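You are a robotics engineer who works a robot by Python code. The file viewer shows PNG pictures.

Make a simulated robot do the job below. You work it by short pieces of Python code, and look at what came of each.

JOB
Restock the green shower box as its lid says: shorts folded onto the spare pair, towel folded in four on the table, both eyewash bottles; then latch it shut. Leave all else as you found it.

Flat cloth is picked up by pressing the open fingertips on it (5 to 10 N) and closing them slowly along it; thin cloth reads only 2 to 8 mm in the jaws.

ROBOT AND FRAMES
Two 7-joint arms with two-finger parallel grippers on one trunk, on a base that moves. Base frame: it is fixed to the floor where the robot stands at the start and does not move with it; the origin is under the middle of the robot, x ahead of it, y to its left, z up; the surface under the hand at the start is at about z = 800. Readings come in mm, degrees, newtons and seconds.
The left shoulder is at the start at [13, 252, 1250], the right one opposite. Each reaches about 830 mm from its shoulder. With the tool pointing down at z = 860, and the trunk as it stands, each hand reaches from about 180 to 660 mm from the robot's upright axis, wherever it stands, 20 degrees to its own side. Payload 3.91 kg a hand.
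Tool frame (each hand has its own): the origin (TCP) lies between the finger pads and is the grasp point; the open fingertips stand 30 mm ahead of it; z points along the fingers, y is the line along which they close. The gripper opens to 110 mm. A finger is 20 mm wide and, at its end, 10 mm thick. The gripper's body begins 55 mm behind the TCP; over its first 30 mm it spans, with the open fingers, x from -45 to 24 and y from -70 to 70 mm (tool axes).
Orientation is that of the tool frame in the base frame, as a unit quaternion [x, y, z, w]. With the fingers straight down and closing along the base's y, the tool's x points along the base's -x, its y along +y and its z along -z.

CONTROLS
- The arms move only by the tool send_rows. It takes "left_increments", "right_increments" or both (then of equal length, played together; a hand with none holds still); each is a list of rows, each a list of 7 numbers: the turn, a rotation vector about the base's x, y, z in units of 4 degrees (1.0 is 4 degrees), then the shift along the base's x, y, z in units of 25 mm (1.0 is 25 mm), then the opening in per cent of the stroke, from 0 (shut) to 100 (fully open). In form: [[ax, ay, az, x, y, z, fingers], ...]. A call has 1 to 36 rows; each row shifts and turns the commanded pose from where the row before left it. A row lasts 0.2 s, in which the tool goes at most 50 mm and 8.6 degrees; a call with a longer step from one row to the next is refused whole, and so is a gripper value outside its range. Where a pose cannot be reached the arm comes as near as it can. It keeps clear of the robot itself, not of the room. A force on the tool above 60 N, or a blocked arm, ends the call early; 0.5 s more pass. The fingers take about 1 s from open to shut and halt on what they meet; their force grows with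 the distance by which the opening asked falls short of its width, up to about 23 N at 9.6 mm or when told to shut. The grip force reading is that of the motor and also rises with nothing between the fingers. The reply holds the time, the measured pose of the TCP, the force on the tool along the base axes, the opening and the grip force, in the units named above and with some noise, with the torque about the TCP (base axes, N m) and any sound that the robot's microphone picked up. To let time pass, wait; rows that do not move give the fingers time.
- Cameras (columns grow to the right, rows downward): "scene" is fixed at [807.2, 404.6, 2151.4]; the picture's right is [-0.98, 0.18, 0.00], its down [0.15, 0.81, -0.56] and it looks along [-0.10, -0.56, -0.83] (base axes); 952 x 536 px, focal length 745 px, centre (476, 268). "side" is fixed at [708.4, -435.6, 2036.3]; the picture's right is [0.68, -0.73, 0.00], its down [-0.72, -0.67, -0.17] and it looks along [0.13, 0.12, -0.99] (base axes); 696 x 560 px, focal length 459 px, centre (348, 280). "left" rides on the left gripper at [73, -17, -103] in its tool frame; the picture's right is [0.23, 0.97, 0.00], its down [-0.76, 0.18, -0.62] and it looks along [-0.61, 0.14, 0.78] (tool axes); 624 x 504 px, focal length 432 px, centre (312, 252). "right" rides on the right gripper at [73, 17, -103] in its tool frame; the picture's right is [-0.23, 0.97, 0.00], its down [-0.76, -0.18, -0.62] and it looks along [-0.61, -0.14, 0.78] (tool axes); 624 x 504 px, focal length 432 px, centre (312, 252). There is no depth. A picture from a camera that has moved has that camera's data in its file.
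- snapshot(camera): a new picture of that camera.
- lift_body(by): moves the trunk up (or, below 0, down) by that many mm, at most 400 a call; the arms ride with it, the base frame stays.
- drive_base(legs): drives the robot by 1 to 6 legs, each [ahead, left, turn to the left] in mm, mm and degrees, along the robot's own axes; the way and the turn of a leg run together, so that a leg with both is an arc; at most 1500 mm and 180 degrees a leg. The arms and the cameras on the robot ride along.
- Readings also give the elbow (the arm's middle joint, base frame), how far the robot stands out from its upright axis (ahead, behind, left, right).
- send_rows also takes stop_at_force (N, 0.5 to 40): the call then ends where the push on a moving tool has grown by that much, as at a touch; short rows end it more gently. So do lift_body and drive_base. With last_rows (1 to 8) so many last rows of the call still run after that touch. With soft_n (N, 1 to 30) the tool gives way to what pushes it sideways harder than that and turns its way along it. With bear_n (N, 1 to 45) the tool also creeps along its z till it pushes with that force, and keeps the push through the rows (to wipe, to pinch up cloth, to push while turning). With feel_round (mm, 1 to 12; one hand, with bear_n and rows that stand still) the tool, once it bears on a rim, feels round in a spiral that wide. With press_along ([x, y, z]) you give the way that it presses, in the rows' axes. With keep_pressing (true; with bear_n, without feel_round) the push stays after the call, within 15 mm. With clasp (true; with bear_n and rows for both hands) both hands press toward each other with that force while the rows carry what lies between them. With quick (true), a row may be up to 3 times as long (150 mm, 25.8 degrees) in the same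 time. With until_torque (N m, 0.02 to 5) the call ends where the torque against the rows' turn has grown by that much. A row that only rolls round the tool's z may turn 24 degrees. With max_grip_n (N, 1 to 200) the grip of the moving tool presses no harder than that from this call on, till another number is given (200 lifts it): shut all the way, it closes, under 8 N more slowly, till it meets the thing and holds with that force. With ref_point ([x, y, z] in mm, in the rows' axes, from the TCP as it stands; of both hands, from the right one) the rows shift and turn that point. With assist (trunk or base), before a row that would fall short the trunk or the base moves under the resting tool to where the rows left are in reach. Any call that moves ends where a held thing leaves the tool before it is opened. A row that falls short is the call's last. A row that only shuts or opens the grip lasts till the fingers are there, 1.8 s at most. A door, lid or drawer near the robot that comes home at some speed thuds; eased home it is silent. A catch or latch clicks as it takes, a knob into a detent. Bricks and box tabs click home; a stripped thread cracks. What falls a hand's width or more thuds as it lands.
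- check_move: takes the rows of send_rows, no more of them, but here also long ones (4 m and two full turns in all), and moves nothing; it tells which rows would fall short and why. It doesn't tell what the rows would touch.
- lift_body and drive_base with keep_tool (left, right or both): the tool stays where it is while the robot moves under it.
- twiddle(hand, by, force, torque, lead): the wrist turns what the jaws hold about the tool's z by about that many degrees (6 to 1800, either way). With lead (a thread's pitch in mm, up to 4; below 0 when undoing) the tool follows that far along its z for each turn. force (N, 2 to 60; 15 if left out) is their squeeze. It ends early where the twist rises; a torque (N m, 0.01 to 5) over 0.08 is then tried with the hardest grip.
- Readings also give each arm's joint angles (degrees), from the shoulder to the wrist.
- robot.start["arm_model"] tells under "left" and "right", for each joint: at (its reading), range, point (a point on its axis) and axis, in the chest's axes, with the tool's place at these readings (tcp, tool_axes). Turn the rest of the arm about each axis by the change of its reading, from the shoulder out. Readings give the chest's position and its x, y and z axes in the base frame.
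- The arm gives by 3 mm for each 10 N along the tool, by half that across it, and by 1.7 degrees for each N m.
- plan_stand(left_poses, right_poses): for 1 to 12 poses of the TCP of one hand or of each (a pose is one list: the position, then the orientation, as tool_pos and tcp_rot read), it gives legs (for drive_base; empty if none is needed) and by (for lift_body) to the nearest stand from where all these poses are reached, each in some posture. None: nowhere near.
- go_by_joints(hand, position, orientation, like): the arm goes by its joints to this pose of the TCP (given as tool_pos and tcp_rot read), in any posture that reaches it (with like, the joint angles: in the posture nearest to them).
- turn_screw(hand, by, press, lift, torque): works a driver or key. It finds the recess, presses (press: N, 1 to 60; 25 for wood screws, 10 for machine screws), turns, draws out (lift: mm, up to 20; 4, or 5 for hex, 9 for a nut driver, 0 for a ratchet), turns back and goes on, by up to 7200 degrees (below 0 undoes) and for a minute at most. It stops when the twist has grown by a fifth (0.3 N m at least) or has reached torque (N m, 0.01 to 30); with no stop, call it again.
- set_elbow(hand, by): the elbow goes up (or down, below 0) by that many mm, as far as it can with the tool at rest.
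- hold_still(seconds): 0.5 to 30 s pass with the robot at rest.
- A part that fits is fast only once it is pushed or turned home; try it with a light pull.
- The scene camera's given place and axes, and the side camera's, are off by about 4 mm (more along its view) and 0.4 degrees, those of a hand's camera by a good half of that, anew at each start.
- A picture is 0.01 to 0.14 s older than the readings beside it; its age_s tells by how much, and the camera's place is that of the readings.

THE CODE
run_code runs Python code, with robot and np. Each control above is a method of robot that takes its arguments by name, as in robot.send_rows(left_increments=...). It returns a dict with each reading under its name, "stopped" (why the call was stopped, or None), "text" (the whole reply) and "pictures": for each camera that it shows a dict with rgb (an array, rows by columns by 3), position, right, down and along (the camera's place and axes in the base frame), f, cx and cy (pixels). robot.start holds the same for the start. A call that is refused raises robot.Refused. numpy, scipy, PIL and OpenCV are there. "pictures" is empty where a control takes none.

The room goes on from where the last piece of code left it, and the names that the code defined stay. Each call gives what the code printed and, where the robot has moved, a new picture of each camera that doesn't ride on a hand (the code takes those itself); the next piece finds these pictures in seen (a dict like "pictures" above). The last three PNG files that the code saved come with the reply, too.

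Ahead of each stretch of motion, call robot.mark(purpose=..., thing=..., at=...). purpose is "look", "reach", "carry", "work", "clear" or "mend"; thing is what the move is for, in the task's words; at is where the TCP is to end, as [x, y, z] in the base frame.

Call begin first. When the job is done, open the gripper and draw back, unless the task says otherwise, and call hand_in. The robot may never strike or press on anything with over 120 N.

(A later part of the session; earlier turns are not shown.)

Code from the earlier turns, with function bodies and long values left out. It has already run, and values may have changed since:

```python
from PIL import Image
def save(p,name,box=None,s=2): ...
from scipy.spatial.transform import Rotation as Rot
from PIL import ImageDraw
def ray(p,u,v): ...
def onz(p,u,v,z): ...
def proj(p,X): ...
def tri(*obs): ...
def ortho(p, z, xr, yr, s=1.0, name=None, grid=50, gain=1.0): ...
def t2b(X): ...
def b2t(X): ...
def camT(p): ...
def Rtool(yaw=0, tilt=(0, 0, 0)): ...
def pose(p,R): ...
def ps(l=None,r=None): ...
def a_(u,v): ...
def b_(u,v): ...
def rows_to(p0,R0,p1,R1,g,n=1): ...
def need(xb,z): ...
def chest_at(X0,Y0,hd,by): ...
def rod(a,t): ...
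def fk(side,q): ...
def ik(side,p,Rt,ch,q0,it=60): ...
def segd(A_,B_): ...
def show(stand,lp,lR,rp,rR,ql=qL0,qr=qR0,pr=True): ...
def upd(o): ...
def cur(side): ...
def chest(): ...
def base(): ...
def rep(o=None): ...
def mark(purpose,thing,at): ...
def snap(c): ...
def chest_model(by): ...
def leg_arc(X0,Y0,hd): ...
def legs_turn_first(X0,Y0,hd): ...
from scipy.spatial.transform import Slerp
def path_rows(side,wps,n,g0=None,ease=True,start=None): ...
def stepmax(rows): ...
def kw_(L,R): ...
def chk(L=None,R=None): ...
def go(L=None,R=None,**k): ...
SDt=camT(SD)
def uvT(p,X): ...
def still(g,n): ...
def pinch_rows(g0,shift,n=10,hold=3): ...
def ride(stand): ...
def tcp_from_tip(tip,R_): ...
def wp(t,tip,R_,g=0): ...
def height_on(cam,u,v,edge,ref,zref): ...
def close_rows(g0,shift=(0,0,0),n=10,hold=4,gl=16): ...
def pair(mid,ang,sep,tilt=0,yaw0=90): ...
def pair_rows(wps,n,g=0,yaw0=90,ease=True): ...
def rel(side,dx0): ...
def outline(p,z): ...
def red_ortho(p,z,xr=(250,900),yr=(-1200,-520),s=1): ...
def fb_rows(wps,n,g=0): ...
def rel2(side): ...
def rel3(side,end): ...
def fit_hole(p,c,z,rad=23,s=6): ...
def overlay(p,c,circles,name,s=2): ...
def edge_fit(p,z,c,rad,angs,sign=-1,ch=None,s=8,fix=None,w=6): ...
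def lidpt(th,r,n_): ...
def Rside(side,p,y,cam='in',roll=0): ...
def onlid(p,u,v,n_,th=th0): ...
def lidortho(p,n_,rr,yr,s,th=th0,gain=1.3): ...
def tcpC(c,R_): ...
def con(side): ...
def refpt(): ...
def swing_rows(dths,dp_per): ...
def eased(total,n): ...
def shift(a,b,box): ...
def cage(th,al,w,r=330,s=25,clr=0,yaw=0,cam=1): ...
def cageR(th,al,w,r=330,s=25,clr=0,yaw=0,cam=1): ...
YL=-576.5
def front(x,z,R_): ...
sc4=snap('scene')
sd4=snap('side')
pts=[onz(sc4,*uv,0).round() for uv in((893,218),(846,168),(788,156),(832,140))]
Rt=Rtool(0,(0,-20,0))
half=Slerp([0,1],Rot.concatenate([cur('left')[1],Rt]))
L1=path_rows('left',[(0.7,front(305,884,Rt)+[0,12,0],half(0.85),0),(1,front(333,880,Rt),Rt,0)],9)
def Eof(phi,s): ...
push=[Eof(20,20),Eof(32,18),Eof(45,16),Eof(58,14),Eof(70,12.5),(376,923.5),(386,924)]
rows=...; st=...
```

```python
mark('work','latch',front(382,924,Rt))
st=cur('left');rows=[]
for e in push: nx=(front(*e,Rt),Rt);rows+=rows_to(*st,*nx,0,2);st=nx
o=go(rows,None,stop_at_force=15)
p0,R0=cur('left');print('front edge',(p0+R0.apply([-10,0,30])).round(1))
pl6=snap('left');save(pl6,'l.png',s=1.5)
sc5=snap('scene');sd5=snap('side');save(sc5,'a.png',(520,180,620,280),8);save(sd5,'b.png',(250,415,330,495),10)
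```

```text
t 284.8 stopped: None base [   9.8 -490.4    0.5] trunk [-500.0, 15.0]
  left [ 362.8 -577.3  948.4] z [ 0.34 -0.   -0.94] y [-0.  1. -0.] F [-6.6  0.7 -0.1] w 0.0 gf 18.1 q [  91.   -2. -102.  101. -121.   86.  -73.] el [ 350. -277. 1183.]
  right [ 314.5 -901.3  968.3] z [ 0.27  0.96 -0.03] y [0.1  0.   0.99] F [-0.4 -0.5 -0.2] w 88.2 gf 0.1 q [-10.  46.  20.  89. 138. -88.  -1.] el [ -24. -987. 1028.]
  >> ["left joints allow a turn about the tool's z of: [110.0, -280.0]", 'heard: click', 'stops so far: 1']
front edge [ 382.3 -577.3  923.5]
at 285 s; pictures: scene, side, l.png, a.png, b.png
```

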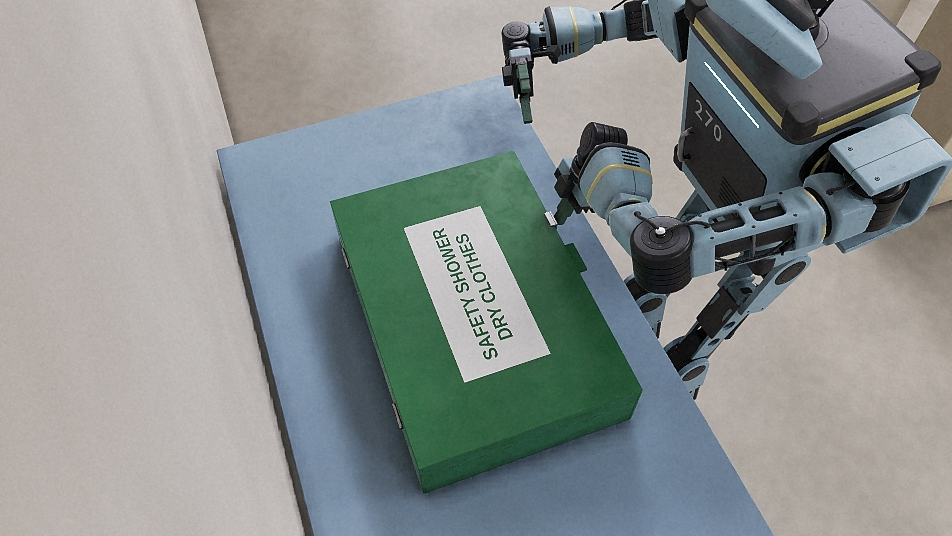

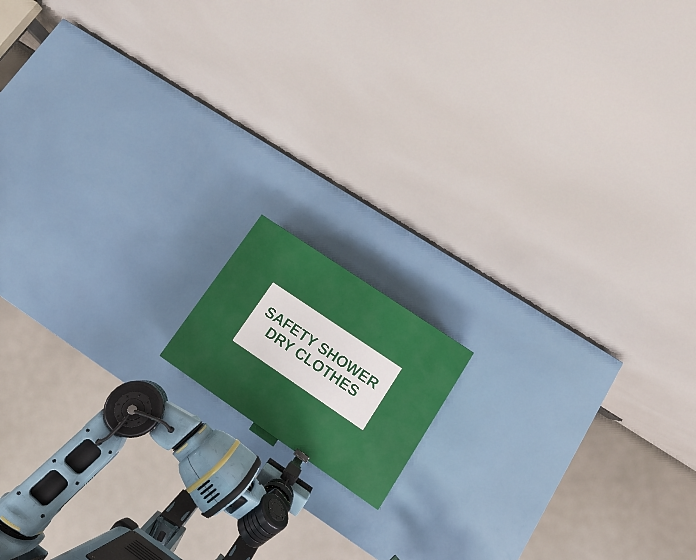

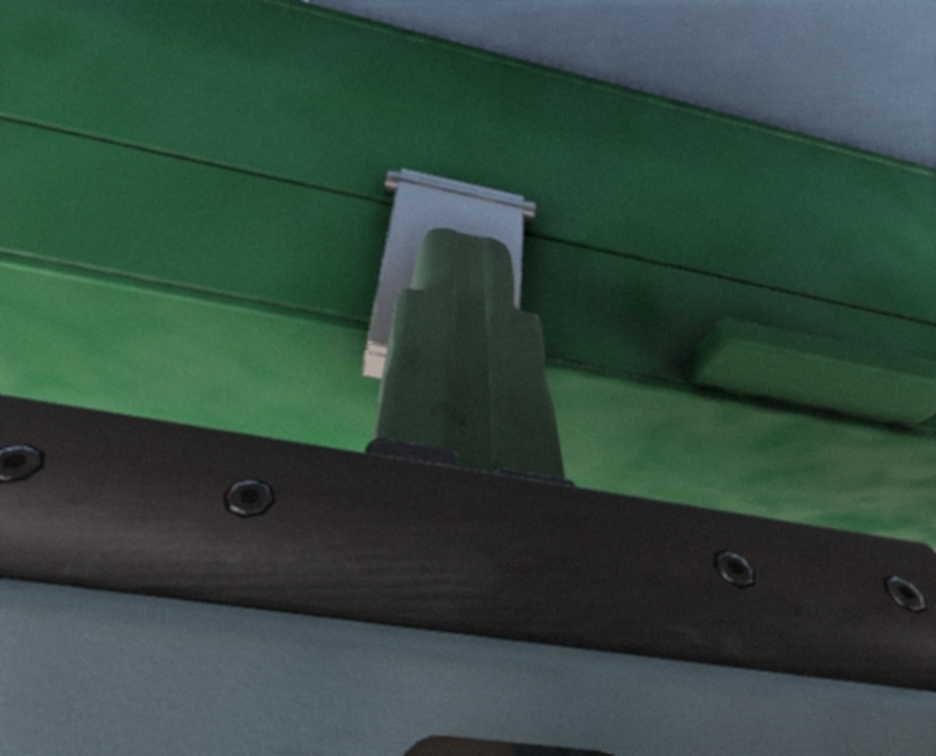

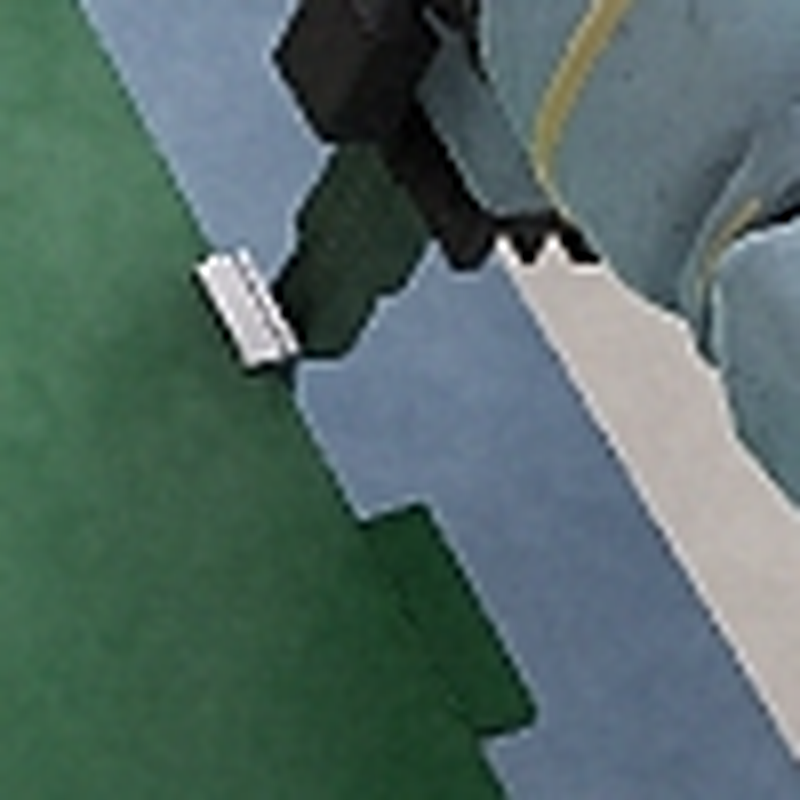

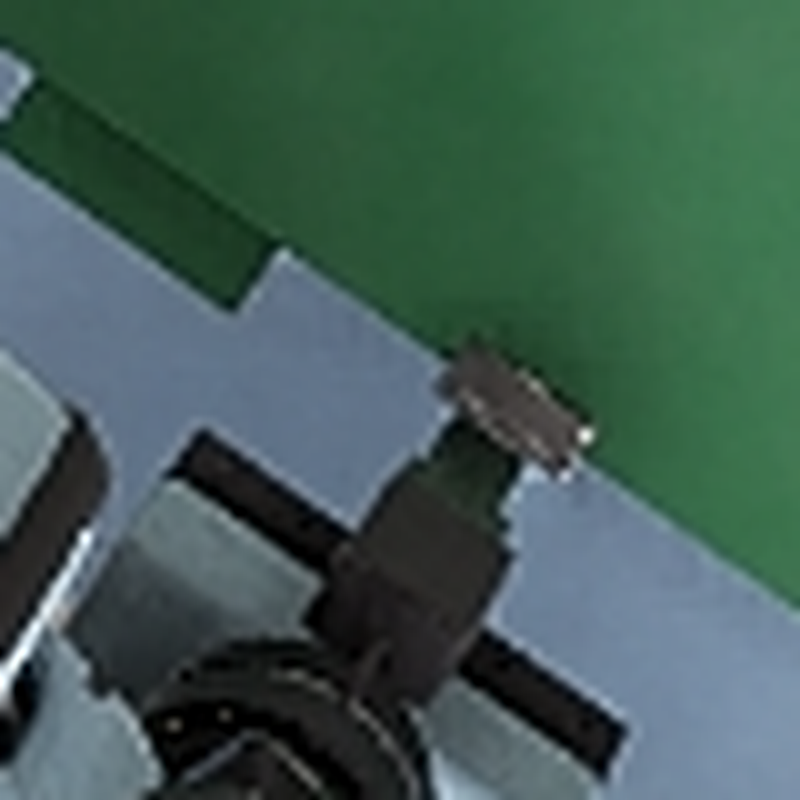

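```python
mark('clear','latch',(305,-560,1025))
L1=path_rows('left',[(0.25,(345,-577,955),Rt,0),(1,(305,-560,1025),Rt,100)],8)
R1=still(100,8)
if chk(L1,R1):
    o=go(L1,R1)
pl7=snap('left');save(pl7,'l.png',s=1.5)
sc6=snap('scene');sd6=snap('side');save(sc6,'a.png',(520,180,620,280),8)
print('latch shift after release',shift(sc5,sc6,(538,208,553,230)))
a=ortho(SDt,885,(330,850),(-850,-120),1.2,None,50,1.3);b=ortho(sd6,932,(330,850),(-850,-120),1.2,None,50,1.3)
im=Image.new('RGB',(a.width,a.height*2));im.paste(a,(0,0));im.paste(b,(0,a.height));im.save('o.png')
```

```text
[(np.float64(17.6), np.float64(0.2)), (np.float64(0.0), np.float64(0.0))] every row is in reach
t 286.8 stopped: None base [   9.9 -490.3    0.5] trunk [-500.0, 15.0]
  left [ 308.  -559.3 1024.9] z [ 0.35  0.   -0.94] y [-0.  1.  0.] F [-0.7  0.6  0. ] w 109.9 gf 0.0 q [  96.   -2.  -94.  116. -114.   97.  -64.] el [ 355. -272. 1216.]
  right [ 315.  -901.5  968.2] z [ 0.27  0.96 -0.03] y [0.1  0.   0.99] F [-0.4 -0.4 -0.2] w 109.9 gf 0.0 q [-10.  46.  20.  89. 138. -88.  -1.] el [ -24. -987. 1028.]
  >> ["left joints allow a turn about the tool's z of: [110.0, -240.0]", "right joints allow a turn about the tool's z of: [190.0, -190.0]", 'stops so far: 1']
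latch shift after release [0.05 0.17]
at 287 s; pictures: scene, side, l.png, a.png, o.png
```

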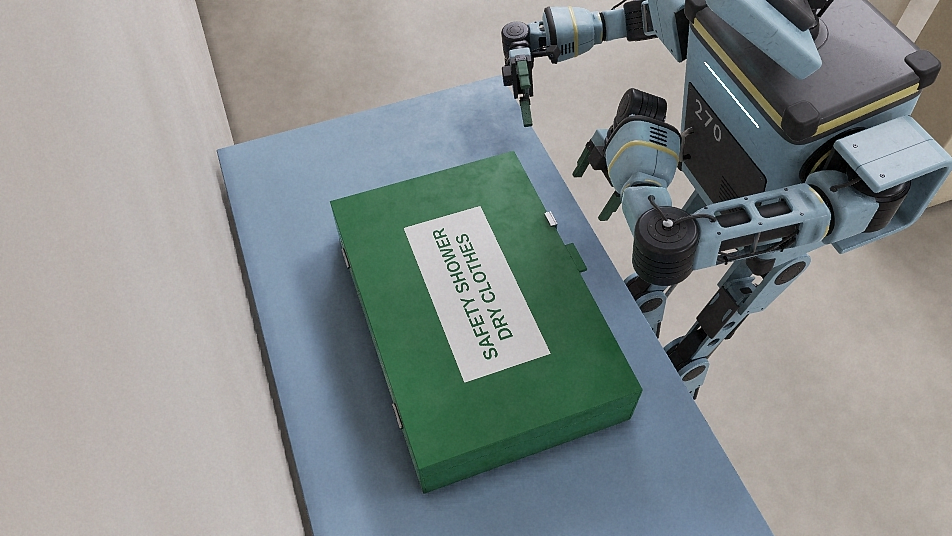

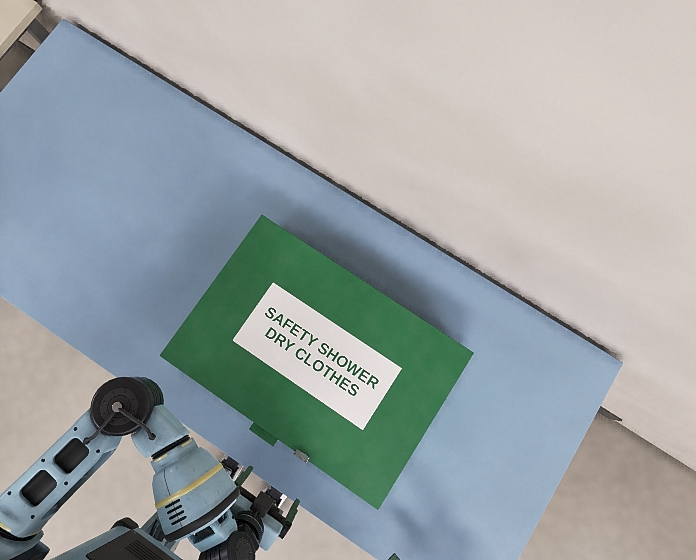

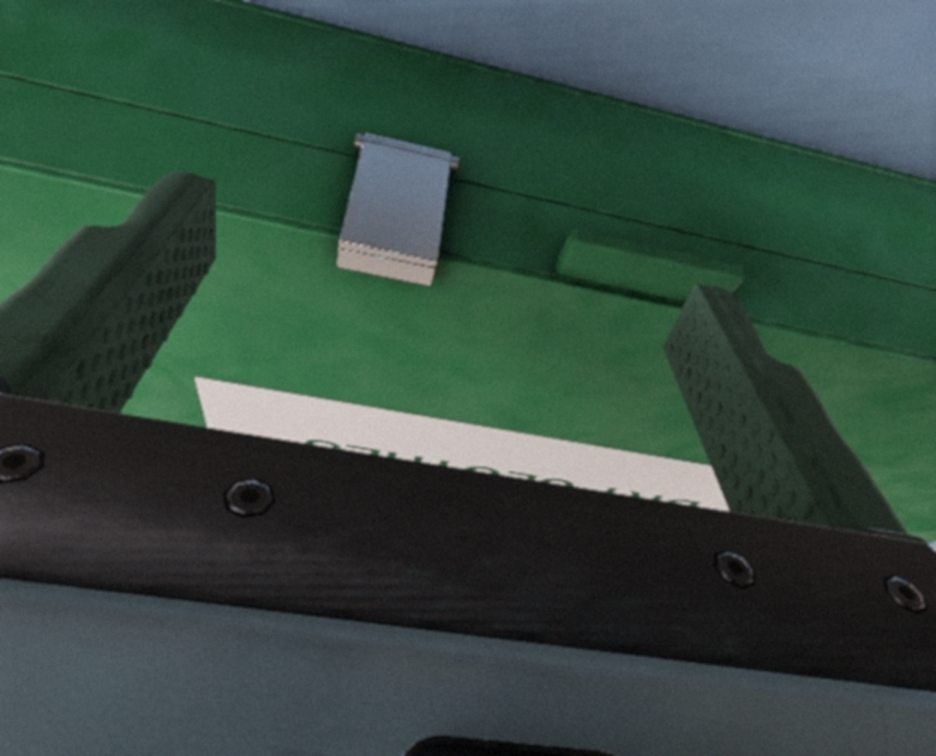

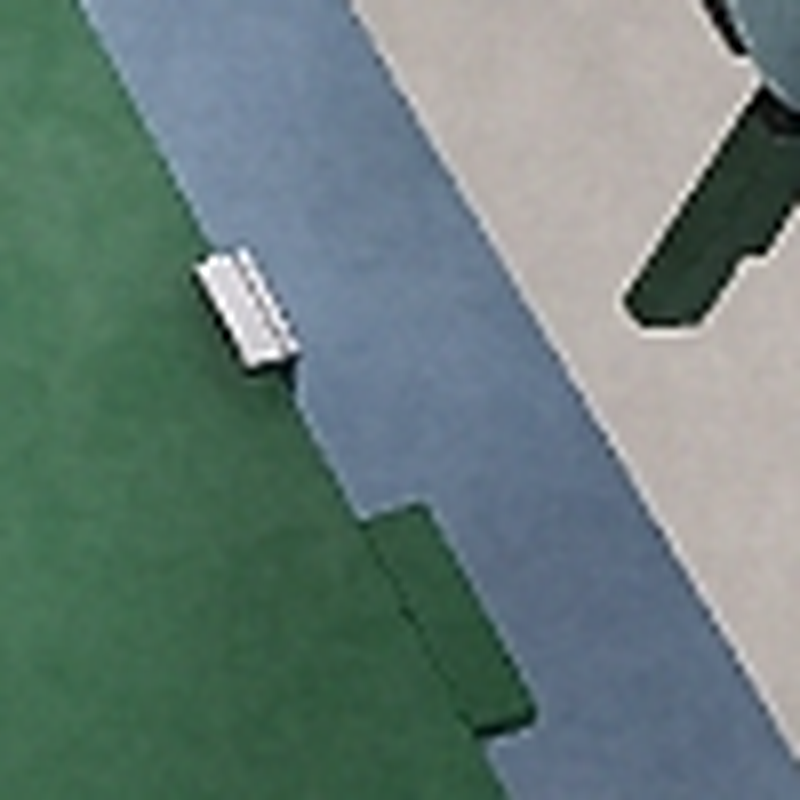

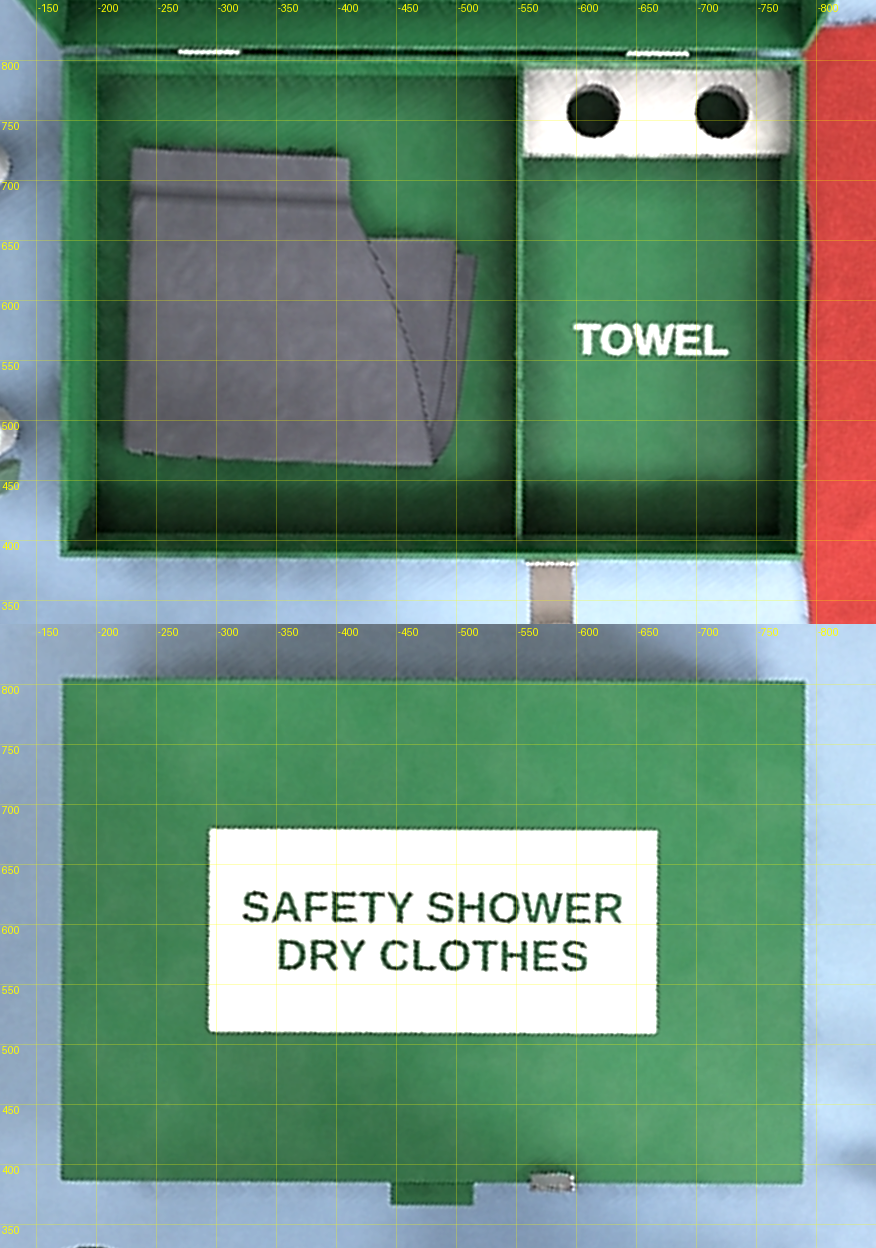

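Request:
hand_in()

```text
Handed in.
```

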